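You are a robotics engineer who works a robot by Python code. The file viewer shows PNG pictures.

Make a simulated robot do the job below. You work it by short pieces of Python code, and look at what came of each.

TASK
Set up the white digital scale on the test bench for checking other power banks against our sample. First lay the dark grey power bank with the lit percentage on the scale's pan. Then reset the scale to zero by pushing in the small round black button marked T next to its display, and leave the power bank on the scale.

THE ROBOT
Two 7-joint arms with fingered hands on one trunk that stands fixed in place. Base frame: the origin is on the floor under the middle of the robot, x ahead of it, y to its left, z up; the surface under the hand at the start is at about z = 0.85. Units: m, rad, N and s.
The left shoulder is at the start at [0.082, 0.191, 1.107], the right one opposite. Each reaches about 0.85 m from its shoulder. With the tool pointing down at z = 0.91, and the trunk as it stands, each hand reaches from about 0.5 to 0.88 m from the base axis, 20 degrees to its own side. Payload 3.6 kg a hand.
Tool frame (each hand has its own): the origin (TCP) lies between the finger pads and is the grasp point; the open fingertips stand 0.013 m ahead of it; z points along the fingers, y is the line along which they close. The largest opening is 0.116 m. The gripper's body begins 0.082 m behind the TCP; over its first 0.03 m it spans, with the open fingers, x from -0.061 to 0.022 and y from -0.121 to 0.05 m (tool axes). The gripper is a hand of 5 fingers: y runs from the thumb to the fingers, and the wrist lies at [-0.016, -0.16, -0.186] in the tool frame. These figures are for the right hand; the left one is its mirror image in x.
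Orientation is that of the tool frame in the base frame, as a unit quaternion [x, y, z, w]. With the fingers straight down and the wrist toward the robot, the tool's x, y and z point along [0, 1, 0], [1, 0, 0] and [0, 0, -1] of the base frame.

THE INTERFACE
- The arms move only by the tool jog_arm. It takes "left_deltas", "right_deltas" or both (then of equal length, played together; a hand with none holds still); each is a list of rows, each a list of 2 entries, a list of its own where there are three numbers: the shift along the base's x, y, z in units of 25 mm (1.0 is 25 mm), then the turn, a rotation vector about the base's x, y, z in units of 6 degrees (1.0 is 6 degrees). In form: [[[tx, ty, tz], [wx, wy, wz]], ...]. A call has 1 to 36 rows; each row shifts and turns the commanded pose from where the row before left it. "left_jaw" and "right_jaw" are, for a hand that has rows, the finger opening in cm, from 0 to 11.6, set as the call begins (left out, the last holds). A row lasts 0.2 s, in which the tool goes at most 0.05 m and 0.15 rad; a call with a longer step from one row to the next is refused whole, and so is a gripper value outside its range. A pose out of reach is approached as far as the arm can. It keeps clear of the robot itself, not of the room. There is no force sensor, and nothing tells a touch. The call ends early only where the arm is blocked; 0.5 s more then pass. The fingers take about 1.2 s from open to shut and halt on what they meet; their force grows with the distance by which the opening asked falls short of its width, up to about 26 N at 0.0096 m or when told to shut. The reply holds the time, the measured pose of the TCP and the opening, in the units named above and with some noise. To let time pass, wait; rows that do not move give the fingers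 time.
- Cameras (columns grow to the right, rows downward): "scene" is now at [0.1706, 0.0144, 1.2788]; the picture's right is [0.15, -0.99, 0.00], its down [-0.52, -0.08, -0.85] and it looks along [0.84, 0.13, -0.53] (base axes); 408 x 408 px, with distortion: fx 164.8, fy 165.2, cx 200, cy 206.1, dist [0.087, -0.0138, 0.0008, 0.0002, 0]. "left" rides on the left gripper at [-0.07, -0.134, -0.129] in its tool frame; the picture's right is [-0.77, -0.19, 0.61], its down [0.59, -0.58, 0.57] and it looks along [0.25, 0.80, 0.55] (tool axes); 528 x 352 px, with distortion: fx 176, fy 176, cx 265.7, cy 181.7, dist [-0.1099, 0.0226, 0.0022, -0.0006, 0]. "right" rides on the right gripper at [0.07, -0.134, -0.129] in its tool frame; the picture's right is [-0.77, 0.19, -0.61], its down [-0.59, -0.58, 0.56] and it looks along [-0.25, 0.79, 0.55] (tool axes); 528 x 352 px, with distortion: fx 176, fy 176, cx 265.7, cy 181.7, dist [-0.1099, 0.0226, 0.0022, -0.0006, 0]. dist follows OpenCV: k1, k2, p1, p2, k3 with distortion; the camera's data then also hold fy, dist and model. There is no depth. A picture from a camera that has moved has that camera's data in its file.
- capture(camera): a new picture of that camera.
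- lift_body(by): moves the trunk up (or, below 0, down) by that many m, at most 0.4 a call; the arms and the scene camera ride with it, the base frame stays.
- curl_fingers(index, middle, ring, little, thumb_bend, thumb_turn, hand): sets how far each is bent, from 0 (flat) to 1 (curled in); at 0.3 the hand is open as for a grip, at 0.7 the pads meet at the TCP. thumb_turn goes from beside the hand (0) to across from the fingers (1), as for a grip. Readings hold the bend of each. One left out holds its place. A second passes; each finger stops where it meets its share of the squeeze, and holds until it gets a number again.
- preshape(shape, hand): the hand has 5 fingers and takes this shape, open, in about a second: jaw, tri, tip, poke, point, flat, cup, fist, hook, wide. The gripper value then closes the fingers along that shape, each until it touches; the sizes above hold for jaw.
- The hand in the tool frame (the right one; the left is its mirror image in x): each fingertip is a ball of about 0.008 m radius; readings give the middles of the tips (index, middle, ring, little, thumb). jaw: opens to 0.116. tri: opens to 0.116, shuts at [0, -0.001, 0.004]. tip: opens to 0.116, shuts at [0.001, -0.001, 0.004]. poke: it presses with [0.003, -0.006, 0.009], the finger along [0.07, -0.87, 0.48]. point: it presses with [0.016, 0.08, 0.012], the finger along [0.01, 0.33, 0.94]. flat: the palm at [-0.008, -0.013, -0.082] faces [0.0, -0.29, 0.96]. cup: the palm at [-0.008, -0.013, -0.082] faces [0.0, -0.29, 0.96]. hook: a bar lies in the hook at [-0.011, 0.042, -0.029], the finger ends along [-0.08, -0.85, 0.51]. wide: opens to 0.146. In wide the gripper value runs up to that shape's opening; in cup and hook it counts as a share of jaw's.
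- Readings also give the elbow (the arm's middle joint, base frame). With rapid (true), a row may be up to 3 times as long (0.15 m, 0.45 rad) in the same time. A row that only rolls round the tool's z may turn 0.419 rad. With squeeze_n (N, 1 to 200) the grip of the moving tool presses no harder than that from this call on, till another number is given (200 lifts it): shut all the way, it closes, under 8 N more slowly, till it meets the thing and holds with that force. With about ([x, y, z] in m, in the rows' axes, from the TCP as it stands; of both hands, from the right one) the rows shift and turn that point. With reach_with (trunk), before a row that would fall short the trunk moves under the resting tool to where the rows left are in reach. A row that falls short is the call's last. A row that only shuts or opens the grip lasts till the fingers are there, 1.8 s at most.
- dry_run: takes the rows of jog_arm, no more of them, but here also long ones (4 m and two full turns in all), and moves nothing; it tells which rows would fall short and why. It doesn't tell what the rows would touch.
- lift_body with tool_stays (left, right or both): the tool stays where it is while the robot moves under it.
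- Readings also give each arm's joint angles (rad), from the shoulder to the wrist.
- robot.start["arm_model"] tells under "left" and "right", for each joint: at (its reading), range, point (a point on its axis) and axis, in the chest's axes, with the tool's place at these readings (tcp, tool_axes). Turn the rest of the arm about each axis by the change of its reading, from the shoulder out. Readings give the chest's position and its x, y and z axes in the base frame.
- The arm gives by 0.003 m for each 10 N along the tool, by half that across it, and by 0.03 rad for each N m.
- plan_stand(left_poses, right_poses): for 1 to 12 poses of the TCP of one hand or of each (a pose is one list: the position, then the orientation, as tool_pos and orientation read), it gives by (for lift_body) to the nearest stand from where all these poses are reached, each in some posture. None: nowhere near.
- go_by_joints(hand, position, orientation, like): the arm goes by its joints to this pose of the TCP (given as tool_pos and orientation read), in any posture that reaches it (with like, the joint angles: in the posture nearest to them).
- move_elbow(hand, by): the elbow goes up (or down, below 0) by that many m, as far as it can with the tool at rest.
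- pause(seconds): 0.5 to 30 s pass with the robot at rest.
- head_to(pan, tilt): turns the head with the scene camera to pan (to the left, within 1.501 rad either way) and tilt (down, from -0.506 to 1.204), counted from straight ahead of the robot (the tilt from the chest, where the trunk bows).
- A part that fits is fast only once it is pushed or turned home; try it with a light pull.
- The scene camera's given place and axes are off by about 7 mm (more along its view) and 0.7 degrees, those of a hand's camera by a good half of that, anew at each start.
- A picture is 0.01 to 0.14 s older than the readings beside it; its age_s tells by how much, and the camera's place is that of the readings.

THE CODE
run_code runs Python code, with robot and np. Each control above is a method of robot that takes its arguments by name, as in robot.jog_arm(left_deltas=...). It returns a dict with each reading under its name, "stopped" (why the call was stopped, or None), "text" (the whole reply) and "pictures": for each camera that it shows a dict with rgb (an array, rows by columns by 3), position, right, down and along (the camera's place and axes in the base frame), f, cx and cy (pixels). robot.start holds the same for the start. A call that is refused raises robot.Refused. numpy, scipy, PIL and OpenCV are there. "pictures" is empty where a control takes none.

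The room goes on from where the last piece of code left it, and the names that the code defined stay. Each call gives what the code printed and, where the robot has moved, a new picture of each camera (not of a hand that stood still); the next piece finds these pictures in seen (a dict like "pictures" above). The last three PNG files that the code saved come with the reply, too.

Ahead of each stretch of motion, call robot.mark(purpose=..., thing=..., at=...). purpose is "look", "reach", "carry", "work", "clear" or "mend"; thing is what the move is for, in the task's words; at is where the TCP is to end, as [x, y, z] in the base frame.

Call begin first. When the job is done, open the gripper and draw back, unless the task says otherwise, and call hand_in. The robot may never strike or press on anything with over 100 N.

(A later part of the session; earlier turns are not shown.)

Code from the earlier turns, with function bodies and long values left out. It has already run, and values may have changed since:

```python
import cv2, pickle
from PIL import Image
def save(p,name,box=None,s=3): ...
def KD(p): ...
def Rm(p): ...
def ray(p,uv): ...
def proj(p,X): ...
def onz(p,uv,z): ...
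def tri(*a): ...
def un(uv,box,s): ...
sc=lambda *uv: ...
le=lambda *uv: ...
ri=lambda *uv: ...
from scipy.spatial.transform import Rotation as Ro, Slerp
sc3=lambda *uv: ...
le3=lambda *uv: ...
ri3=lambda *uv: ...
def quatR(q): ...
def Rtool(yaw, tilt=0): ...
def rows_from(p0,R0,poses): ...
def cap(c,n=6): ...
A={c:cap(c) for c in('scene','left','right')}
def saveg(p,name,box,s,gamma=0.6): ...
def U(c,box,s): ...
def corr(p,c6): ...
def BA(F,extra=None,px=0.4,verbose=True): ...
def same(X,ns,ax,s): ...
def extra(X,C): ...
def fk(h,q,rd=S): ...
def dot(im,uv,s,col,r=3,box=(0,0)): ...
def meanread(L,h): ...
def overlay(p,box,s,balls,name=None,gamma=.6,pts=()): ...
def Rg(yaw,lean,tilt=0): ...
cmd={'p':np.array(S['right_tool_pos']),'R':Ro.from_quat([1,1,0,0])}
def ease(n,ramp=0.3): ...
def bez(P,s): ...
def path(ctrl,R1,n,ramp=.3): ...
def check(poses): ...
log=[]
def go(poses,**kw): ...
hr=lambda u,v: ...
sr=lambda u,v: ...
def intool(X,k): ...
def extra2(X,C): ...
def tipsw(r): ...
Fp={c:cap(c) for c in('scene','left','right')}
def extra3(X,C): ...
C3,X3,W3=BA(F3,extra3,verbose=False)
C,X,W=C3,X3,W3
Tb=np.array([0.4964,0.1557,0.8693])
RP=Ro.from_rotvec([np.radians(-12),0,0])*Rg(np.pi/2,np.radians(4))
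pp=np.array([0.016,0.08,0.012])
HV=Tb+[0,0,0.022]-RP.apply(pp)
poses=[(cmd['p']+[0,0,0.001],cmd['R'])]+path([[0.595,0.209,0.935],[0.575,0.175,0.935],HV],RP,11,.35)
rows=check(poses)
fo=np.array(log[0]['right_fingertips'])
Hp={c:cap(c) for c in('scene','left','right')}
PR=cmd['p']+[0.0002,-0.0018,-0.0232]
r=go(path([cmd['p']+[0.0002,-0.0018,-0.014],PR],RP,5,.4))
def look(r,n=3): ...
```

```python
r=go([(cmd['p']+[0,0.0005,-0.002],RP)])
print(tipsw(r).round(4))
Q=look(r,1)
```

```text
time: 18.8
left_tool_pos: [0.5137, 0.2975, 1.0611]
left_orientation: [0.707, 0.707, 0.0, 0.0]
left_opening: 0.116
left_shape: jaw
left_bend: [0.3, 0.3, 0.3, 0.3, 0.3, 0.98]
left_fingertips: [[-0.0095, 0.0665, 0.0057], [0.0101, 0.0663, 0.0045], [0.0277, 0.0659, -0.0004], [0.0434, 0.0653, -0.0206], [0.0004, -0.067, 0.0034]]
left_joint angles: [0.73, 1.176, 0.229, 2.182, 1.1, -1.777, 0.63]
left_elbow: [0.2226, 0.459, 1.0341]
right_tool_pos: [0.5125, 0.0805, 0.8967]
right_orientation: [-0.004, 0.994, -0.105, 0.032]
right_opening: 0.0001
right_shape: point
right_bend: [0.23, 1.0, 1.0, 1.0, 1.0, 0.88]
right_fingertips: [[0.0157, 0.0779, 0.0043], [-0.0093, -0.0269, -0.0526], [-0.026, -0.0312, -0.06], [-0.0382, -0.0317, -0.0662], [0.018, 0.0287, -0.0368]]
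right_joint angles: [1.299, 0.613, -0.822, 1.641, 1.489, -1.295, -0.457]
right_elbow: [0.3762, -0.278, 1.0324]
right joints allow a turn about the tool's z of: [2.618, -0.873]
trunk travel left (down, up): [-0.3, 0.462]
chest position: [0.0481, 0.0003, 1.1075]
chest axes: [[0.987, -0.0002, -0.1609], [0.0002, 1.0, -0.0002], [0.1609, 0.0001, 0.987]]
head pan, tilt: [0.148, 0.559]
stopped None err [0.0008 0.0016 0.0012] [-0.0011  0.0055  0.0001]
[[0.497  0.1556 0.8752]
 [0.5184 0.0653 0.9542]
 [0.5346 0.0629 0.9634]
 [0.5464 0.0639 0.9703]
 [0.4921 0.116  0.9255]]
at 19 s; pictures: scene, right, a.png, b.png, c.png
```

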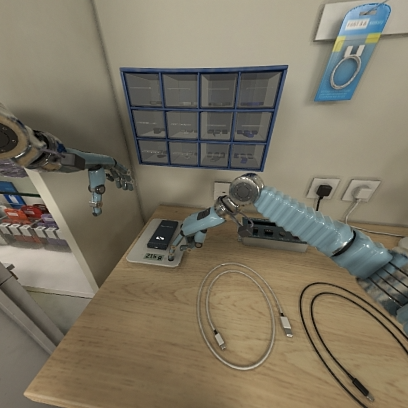

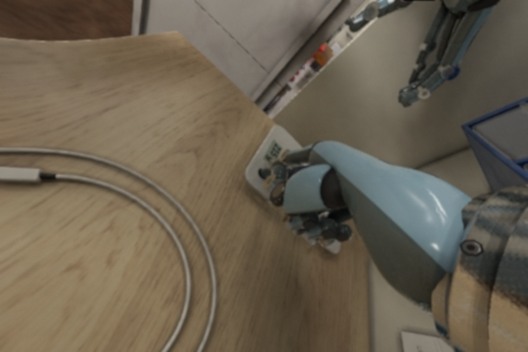

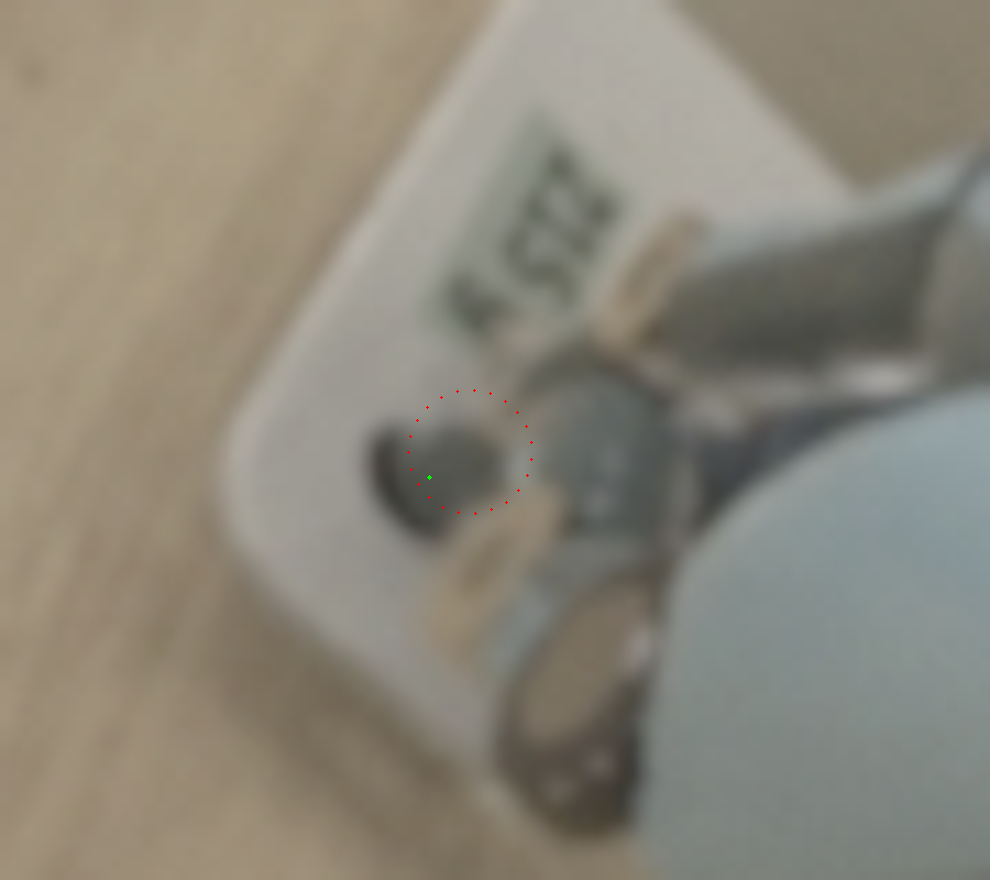

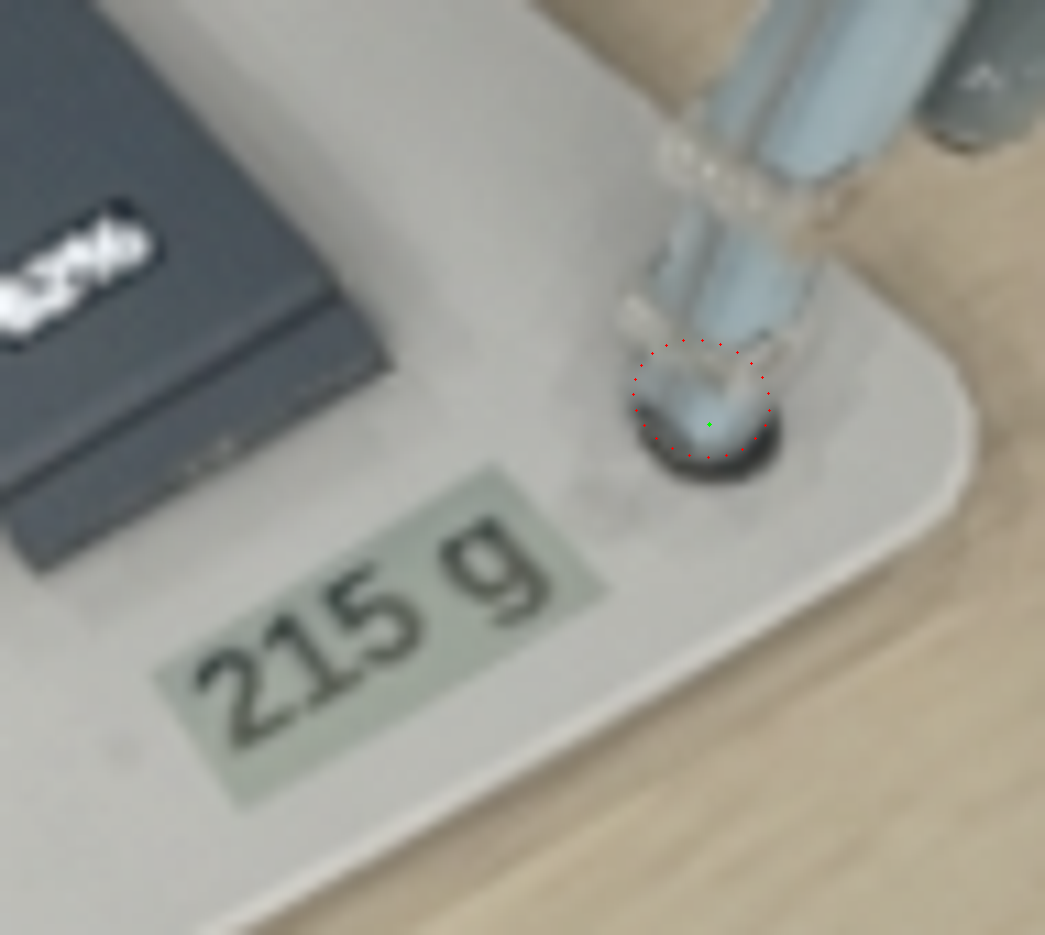

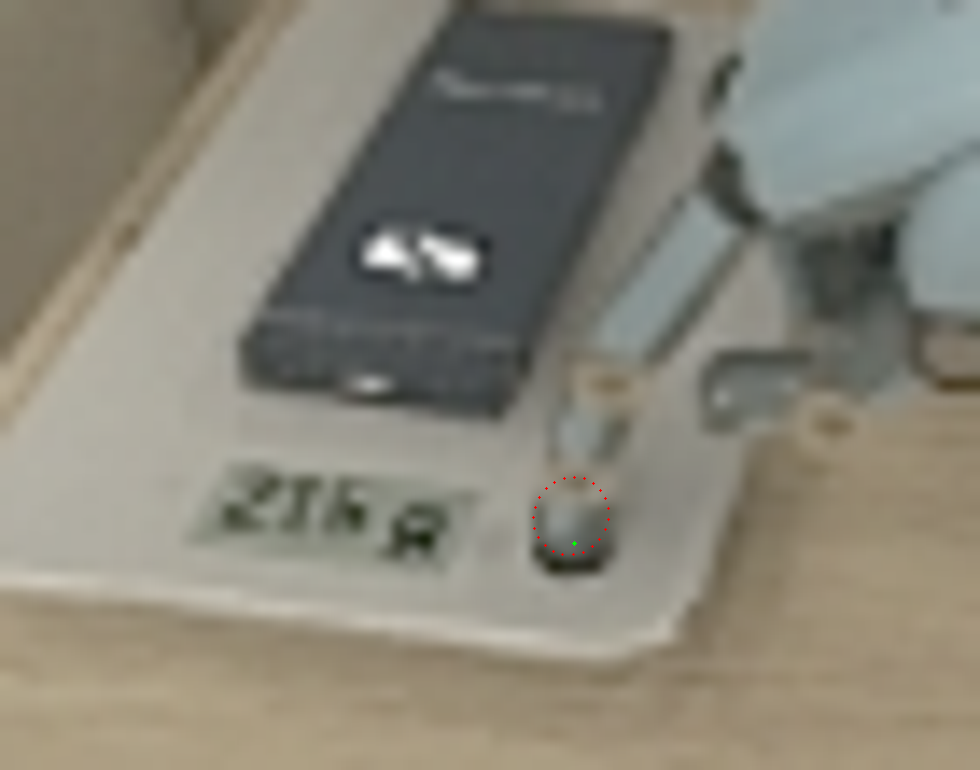

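```python
Q={c:cap(c,8) for c in('left','right')}
def crop(p,box,s,g=.8):
    a=(255*(p['rgb']/255.)**g).astype(np.uint8);im=Image.fromarray(a).crop(box);return np.array(im.resize((int(im.width*s),int(im.height*s)),Image.BICUBIC))
Image.fromarray(np.hstack([crop(p,(402,214,428,240),16) for p in(Fp['left'],Hp['left'],Q['left'])])).save('a.png')
for p in(Fp['left'],Hp['left'],Q['left']):
    g=p['rgb'].astype(float).mean(2);print(g[230:238,413:416].mean(1).round(),g[228:231,417:425].mean(0).round())
overlay(corr(Q['right'],C[2]),(245,155,285,195),22,[],'b.png',pts=[([0.4964+0.0093*np.cos(a),0.1557+0.0093*np.sin(a),0.867],(0,255,0)) for a in np.linspace(0,6.28,24)])
for l in log[-2:]: print(l['pictures'].keys())
if 'right' in log[-2]['pictures']:
    g=lambda p,b:p['rgb'][b[1]:b[3],b[0]:b[2]].astype(np.float32).mean(2)
    for b in[(0,130,120,220),(150,200,260,330),(150,20,260,130)]:
        print(cv2.phaseCorrelate(g(log[-2]['pictures']['right'],b),g(Q['right'],b),cv2.createHanningWindow((b[2]-b[0],b[3]-b[1]),cv2.CV_32F)))
```

```text
[ 69.  36.  33.  45.  96. 122. 134. 140.] [ 38.  33.  31.  42. 100. 123. 134. 137.]
[ 51.  25.  22.  40.  90. 114. 126. 130.] [ 35.  25.  22.  31.  84. 114. 124. 128.]
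[ 87.  60.  26.  38. 102. 128. 132. 132.] [ 76.  53.  27.  37.  99. 115. 118. 122.]
dict_keys([])
dict_keys([])
at 19 s; pictures: a.png, b.png
```

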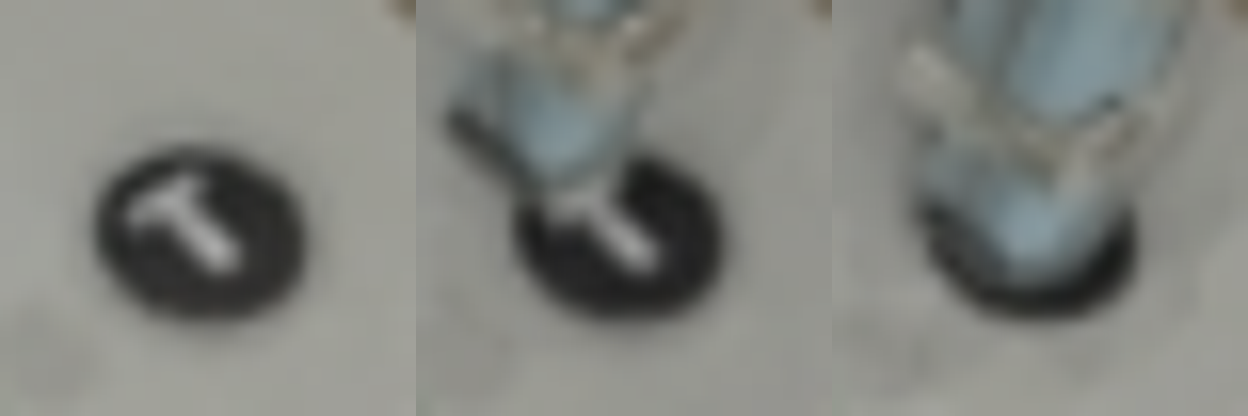

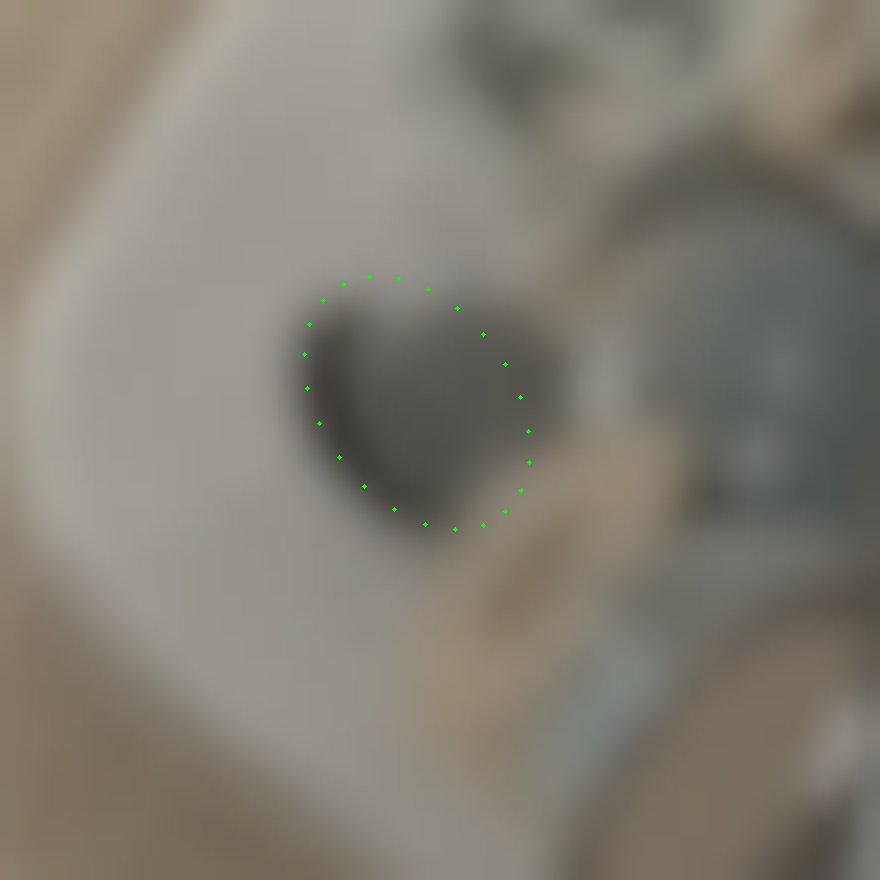

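```python
p0=cmd['p'].copy()
r=go([(p0+[0,0,-0.002],RP),(p0+[0,0,-0.002],RP),(p0+[0,0,0.004],RP),(p0+[0,0,0.016],RP),(p0+[0,0,0.024],RP)])
print(tipsw(r).round(4))
Q=look(r,2)
```

```text
time: 20.3
left_tool_pos: [0.5138, 0.2977, 1.0611]
left_orientation: [0.707, 0.707, 0.0, 0.0]
left_opening: 0.116
left_shape: jaw
left_bend: [0.3, 0.3, 0.3, 0.3, 0.3, 0.98]
left_fingertips: [[-0.0095, 0.0665, 0.0057], [0.0101, 0.0663, 0.0045], [0.0277, 0.0659, -0.0004], [0.0434, 0.0653, -0.0206], [0.0004, -0.067, 0.0034]]
left_joint angles: [0.73, 1.176, 0.229, 2.18, 1.1, -1.777, 0.63]
left_elbow: [0.2221, 0.4599, 1.0365]
right_tool_pos: [0.5119, 0.0804, 0.9199]
right_orientation: [-0.004, 0.994, -0.107, 0.032]
right_opening: 0.0001
right_shape: point
right_bend: [0.23, 1.0, 1.0, 1.0, 1.0, 0.88]
right_fingertips: [[0.0155, 0.0783, 0.0049], [-0.0093, -0.0269, -0.0526], [-0.026, -0.0312, -0.06], [-0.0382, -0.0317, -0.0662], [0.018, 0.0287, -0.0368]]
right_joint angles: [1.339, 0.616, -0.801, 1.641, 1.511, -1.332, -0.433]
right_elbow: [0.381, -0.2723, 1.0419]
right joints allow a turn about the tool's z of: [2.618, -0.873]
trunk travel left (down, up): [-0.3, 0.462]
chest position: [0.0483, 0.0004, 1.1075]
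chest axes: [[0.9869, 0.0001, -0.1611], [-0.0002, 1.0, -0.0003], [0.1611, 0.0003, 0.9869]]
head pan, tilt: [0.148, 0.559]
stopped None err [0.0002 0.0015 0.0004] [-0.0051  0.0054 -0.    ]
[[0.4967 0.1556 0.8975]
 [0.5178 0.0654 0.9775]
 [0.534  0.063  0.9867]
 [0.5458 0.064  0.9936]
 [0.4915 0.116  0.9485]]
at 20 s; pictures: scene, right, a.png, b.png, c.png
```

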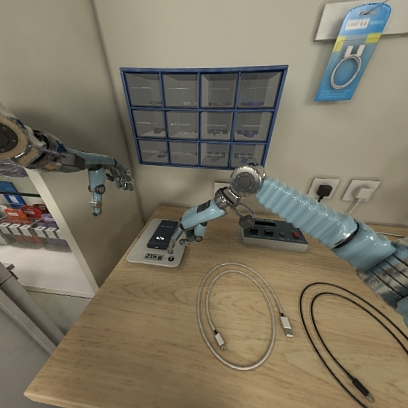

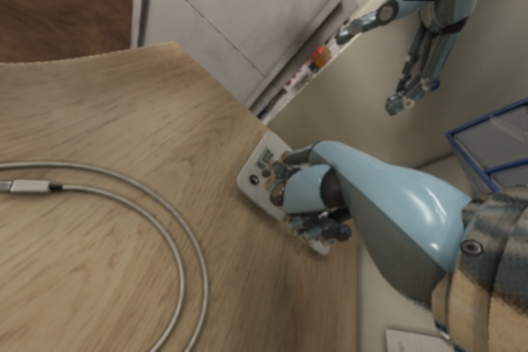

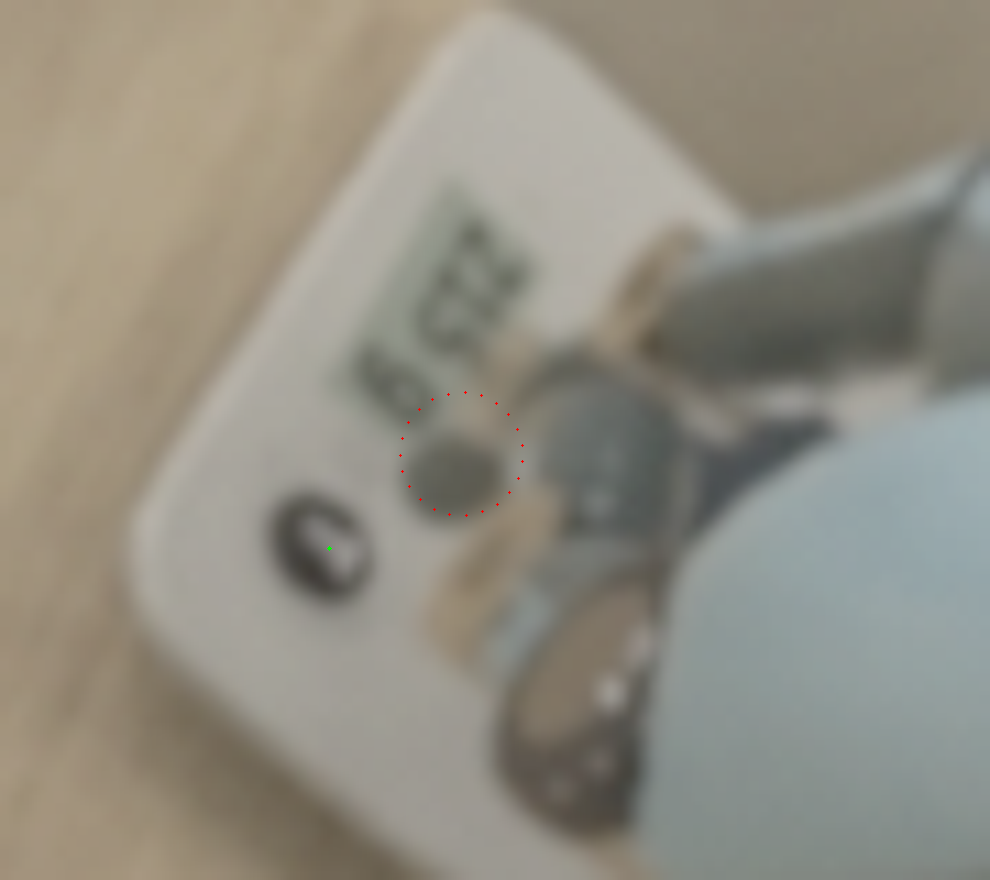

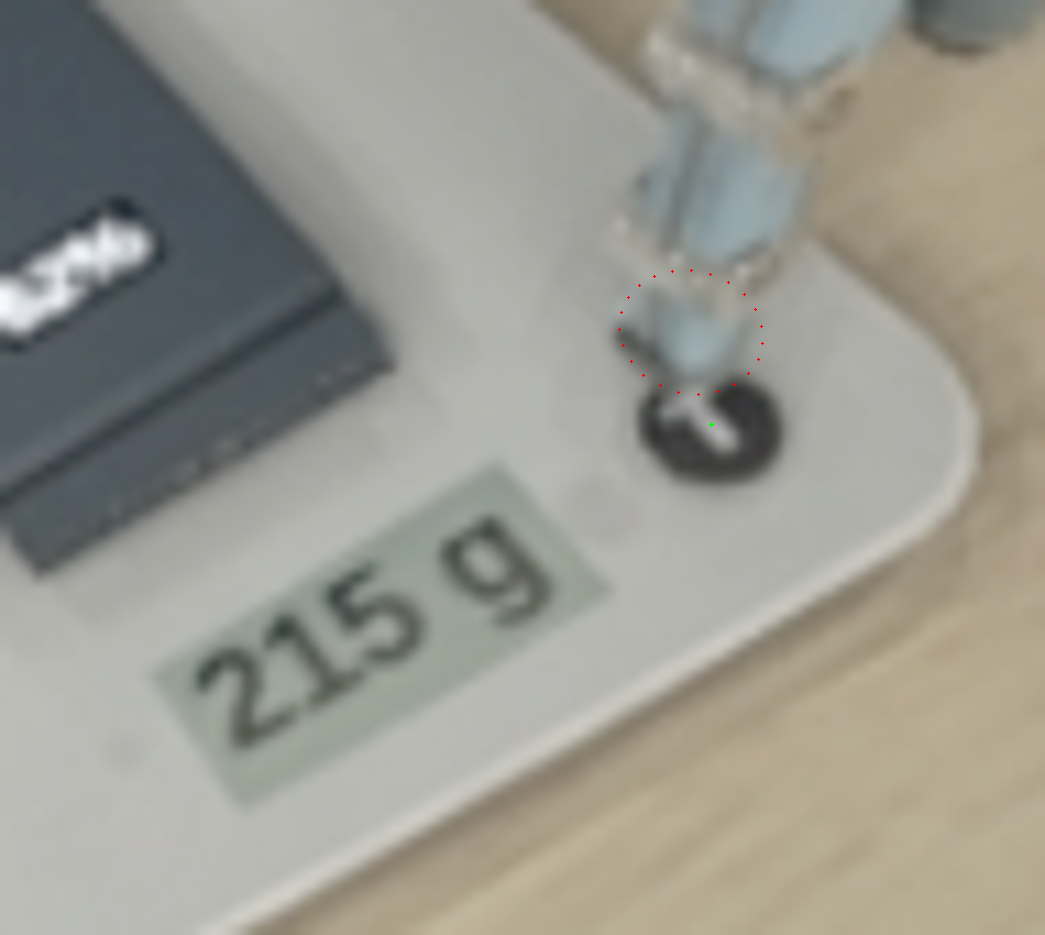

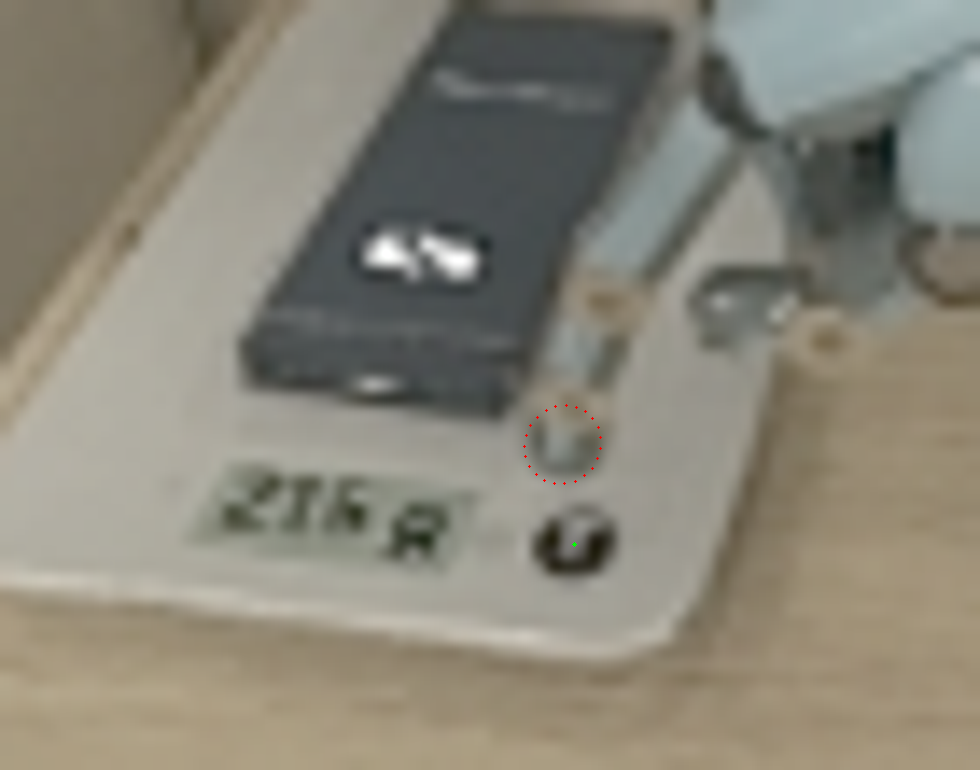

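```python
r=robot.pause(seconds=1.5)
print(r['time'],r['right_tool_pos'],r['right_orientation'],r['right_fingertips'][0])
Q=look(r,2)
```

```text
21.8 [0.5118, 0.0805, 0.9198] [-0.006, 0.994, -0.107, 0.033] [0.0155, 0.0783, 0.0049]
at 22 s; pictures: scene, a.png, b.png, c.png
```

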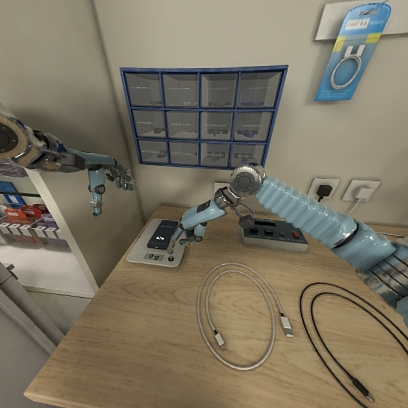

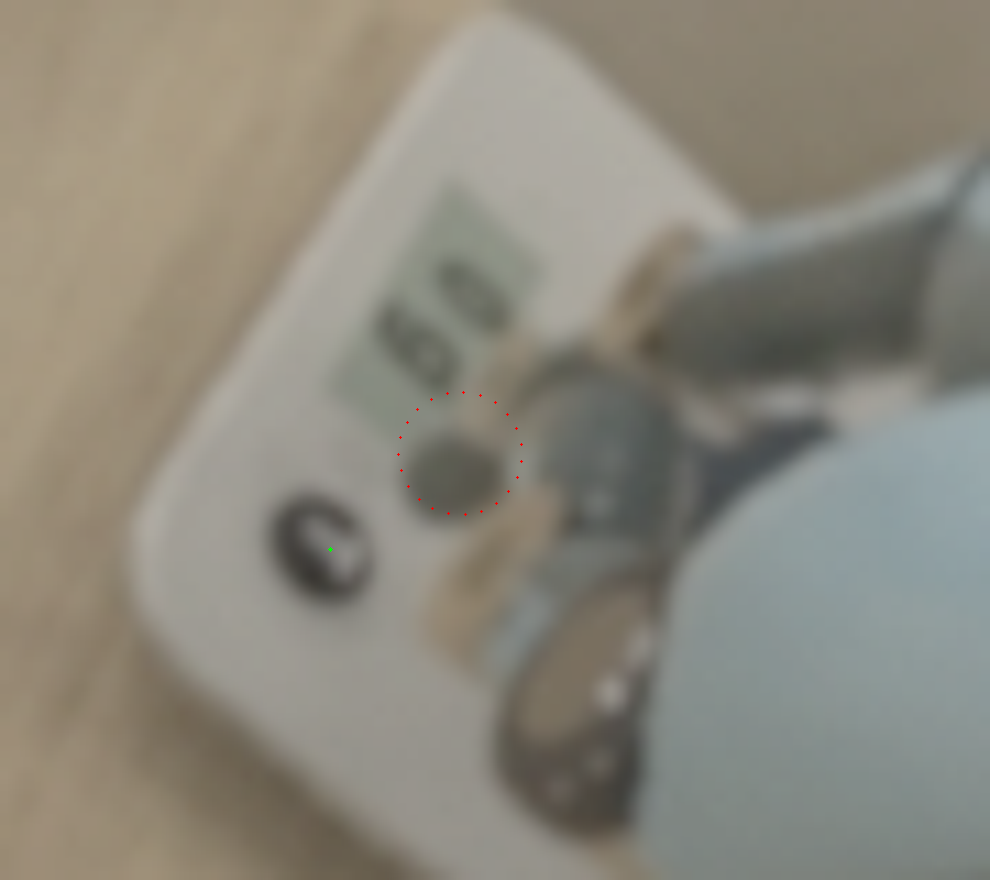

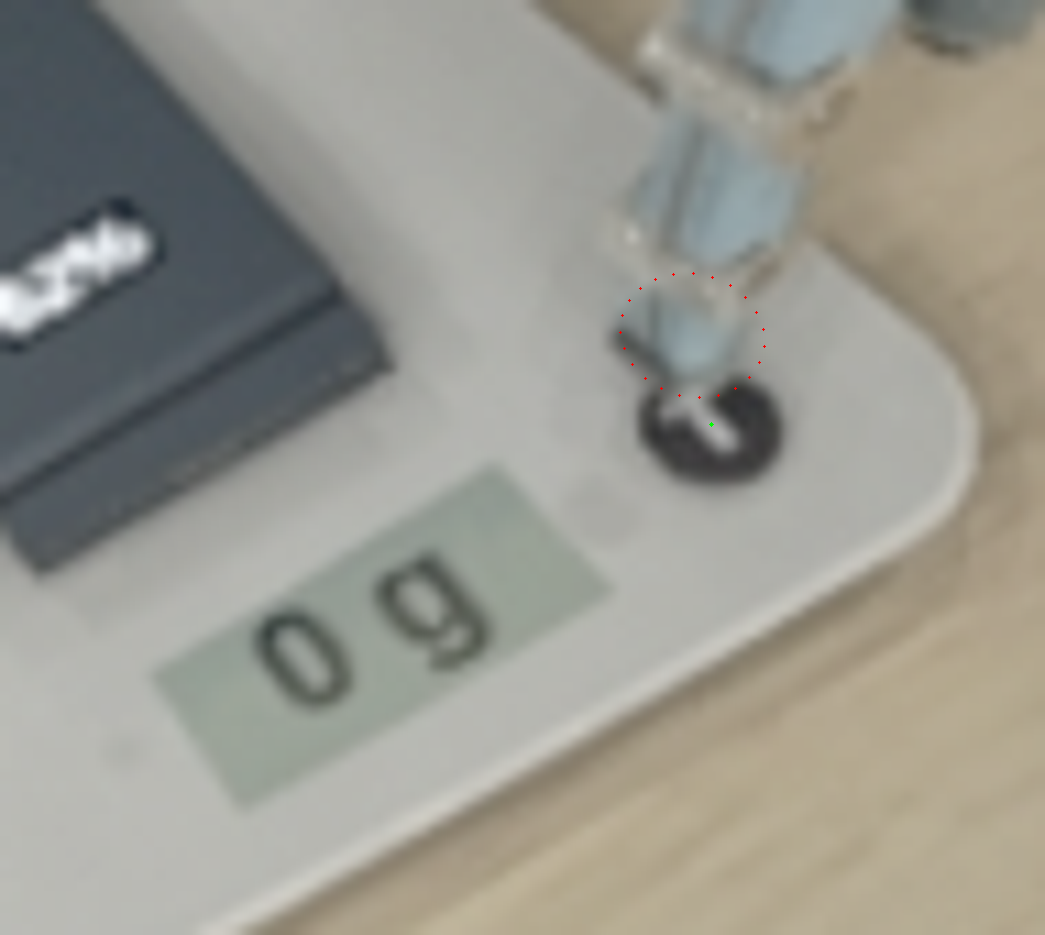

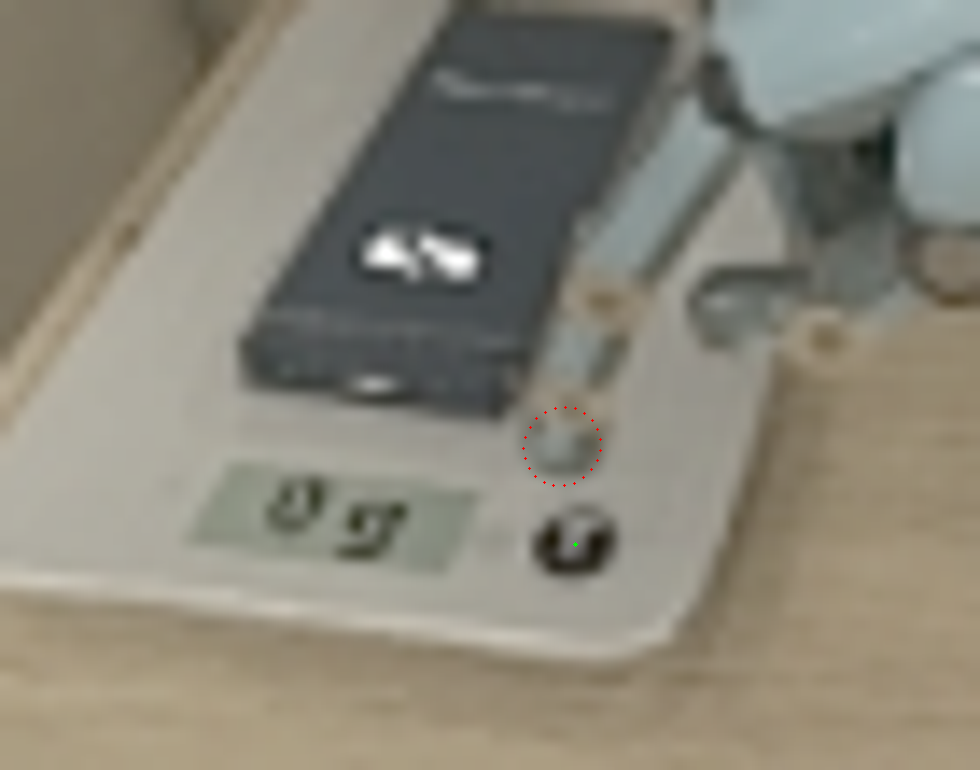

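```python
END=np.array([0.49,-0.06,1.01]);RE=Rg(np.radians(60),0)
poses=path([[0.508,0.06,0.98],END],RE,9,.35)
t=robot.dry_run(right_deltas=check(poses))['text'];print(t)
assert 'every row is in reach' in t
robot.mark(purpose="clear",thing="black button marked T",at=END.tolist())
r=go(poses)
r=robot.preshape(shape='jaw',hand='right');print(r['right_opening'],r['right_shape'],r['stopped'])
Z={c:cap(c,3) for c in('scene','left')}
saveg(Z['left'],'a.png',(280,110,470,300),5,.8)
Image.fromarray(np.hstack([crop(A['scene'],(100,150,408,408),2.2),crop(Z['scene'],(100,150,408,408),2.2)])).save('b.png')
```

```text
max step 0.029803880575369625 0.08552699954084393
wrist-cabinet min 0.1658
every row is in reach
right fingertips at the last pose, as now bent (base frame): [[0.514, 0.016, 1.005], [0.485, -0.088, 1.063], [0.496, -0.1, 1.07], [0.506, -0.106, 1.076], [0.488, -0.026, 1.047]]
time: 23.9
left_tool_pos: [0.5136, 0.2975, 1.0612]
left_orientation: [0.707, 0.707, -0.002, 0.0]
left_opening: 0.116
left_shape: jaw
left_bend: [0.3, 0.3, 0.3, 0.3, 0.3, 0.98]
left_fingertips: [[-0.0095, 0.0665, 0.0057], [0.0101, 0.0663, 0.0045], [0.0277, 0.0659, -0.0004], [0.0434, 0.0653, -0.0206], [0.0004, -0.067, 0.0034]]
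left_joint angles: [0.724, 1.175, 0.229, 2.182, 1.096, -1.775, 0.628]
left_elbow: [0.2235, 0.4621, 1.0345]
right_tool_pos: [0.489, -0.0615, 1.0092]
right_orientation: [0.258, 0.966, 0.0, -0.001]
right_opening: 0.0001
right_shape: point
right_bend: [0.23, 1.0, 1.0, 1.0, 1.0, 0.88]
right_fingertips: [[0.0155, 0.0783, 0.0049], [-0.0093, -0.0269, -0.0526], [-0.026, -0.0312, -0.06], [-0.0382, -0.0317, -0.0662], [0.018, 0.0287, -0.0368]]
right_joint angles: [1.061, 1.129, -0.429, 2.108, 1.566, -1.203, 0.073]
right_elbow: [0.288, -0.4234, 1.0644]
right joints allow a turn about the tool's z of: [3.316, -1.571]
trunk travel left (down, up): [-0.3, 0.462]
chest position: [0.0482, -0.0004, 1.1092]
chest axes: [[0.9872, -0.0001, -0.1596], [0.0001, 1.0, 0.0], [0.1596, 0.0, 0.9872]]
head pan, tilt: [0.148, 0.559]
stopped None err [-0.001  -0.0015 -0.0008] [0.0005 0.0019 0.0016]
0.1029 jaw None
at 25 s; pictures: scene, right, a.png, b.png
```

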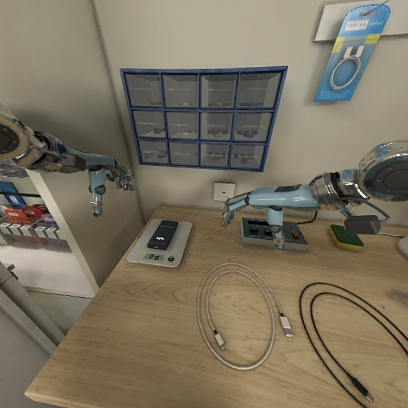

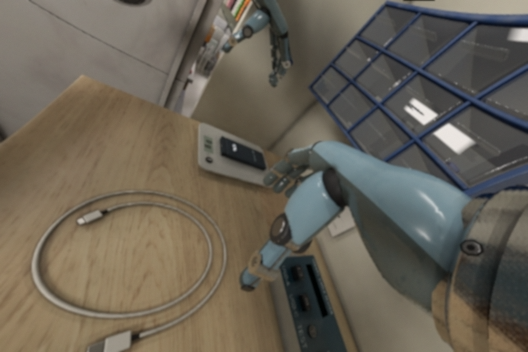

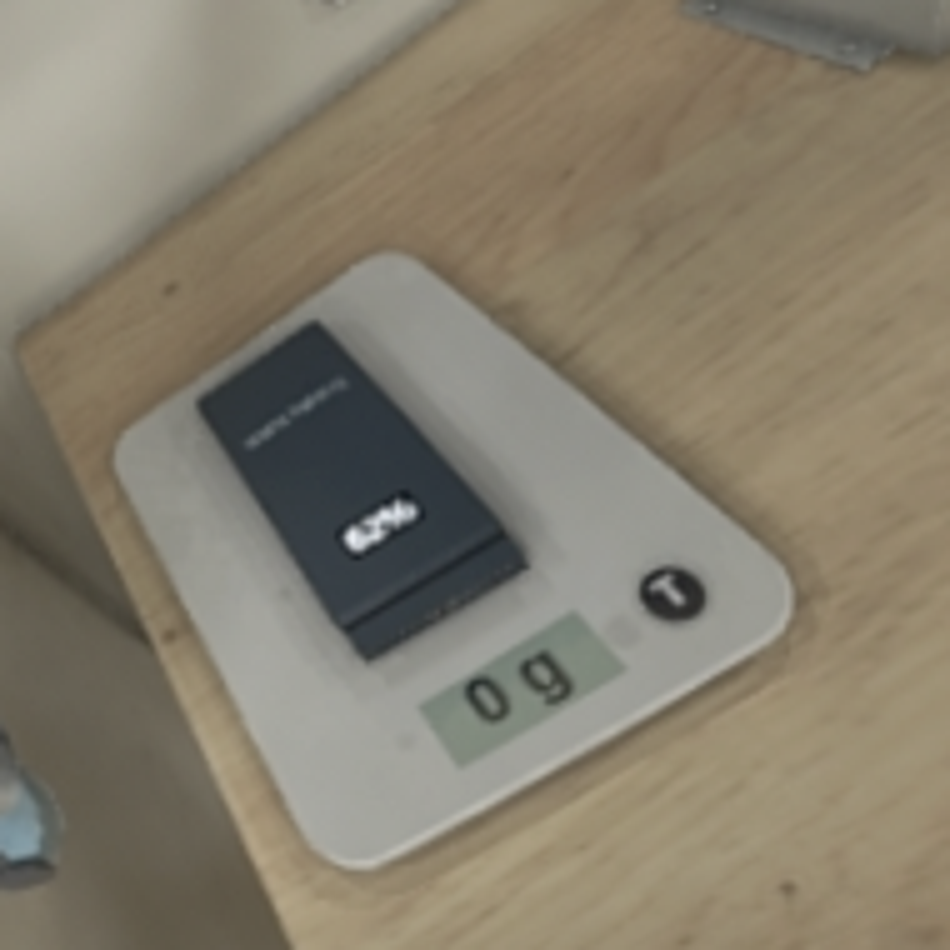

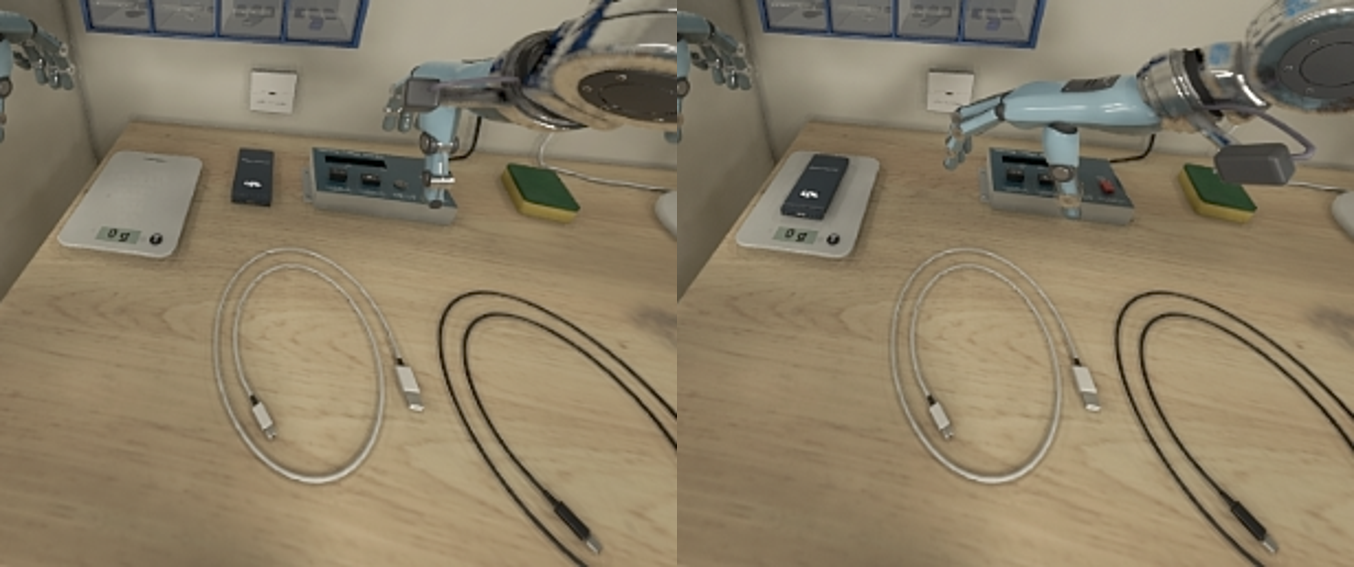

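Request:
hand_in()

```text
Handed in.
```

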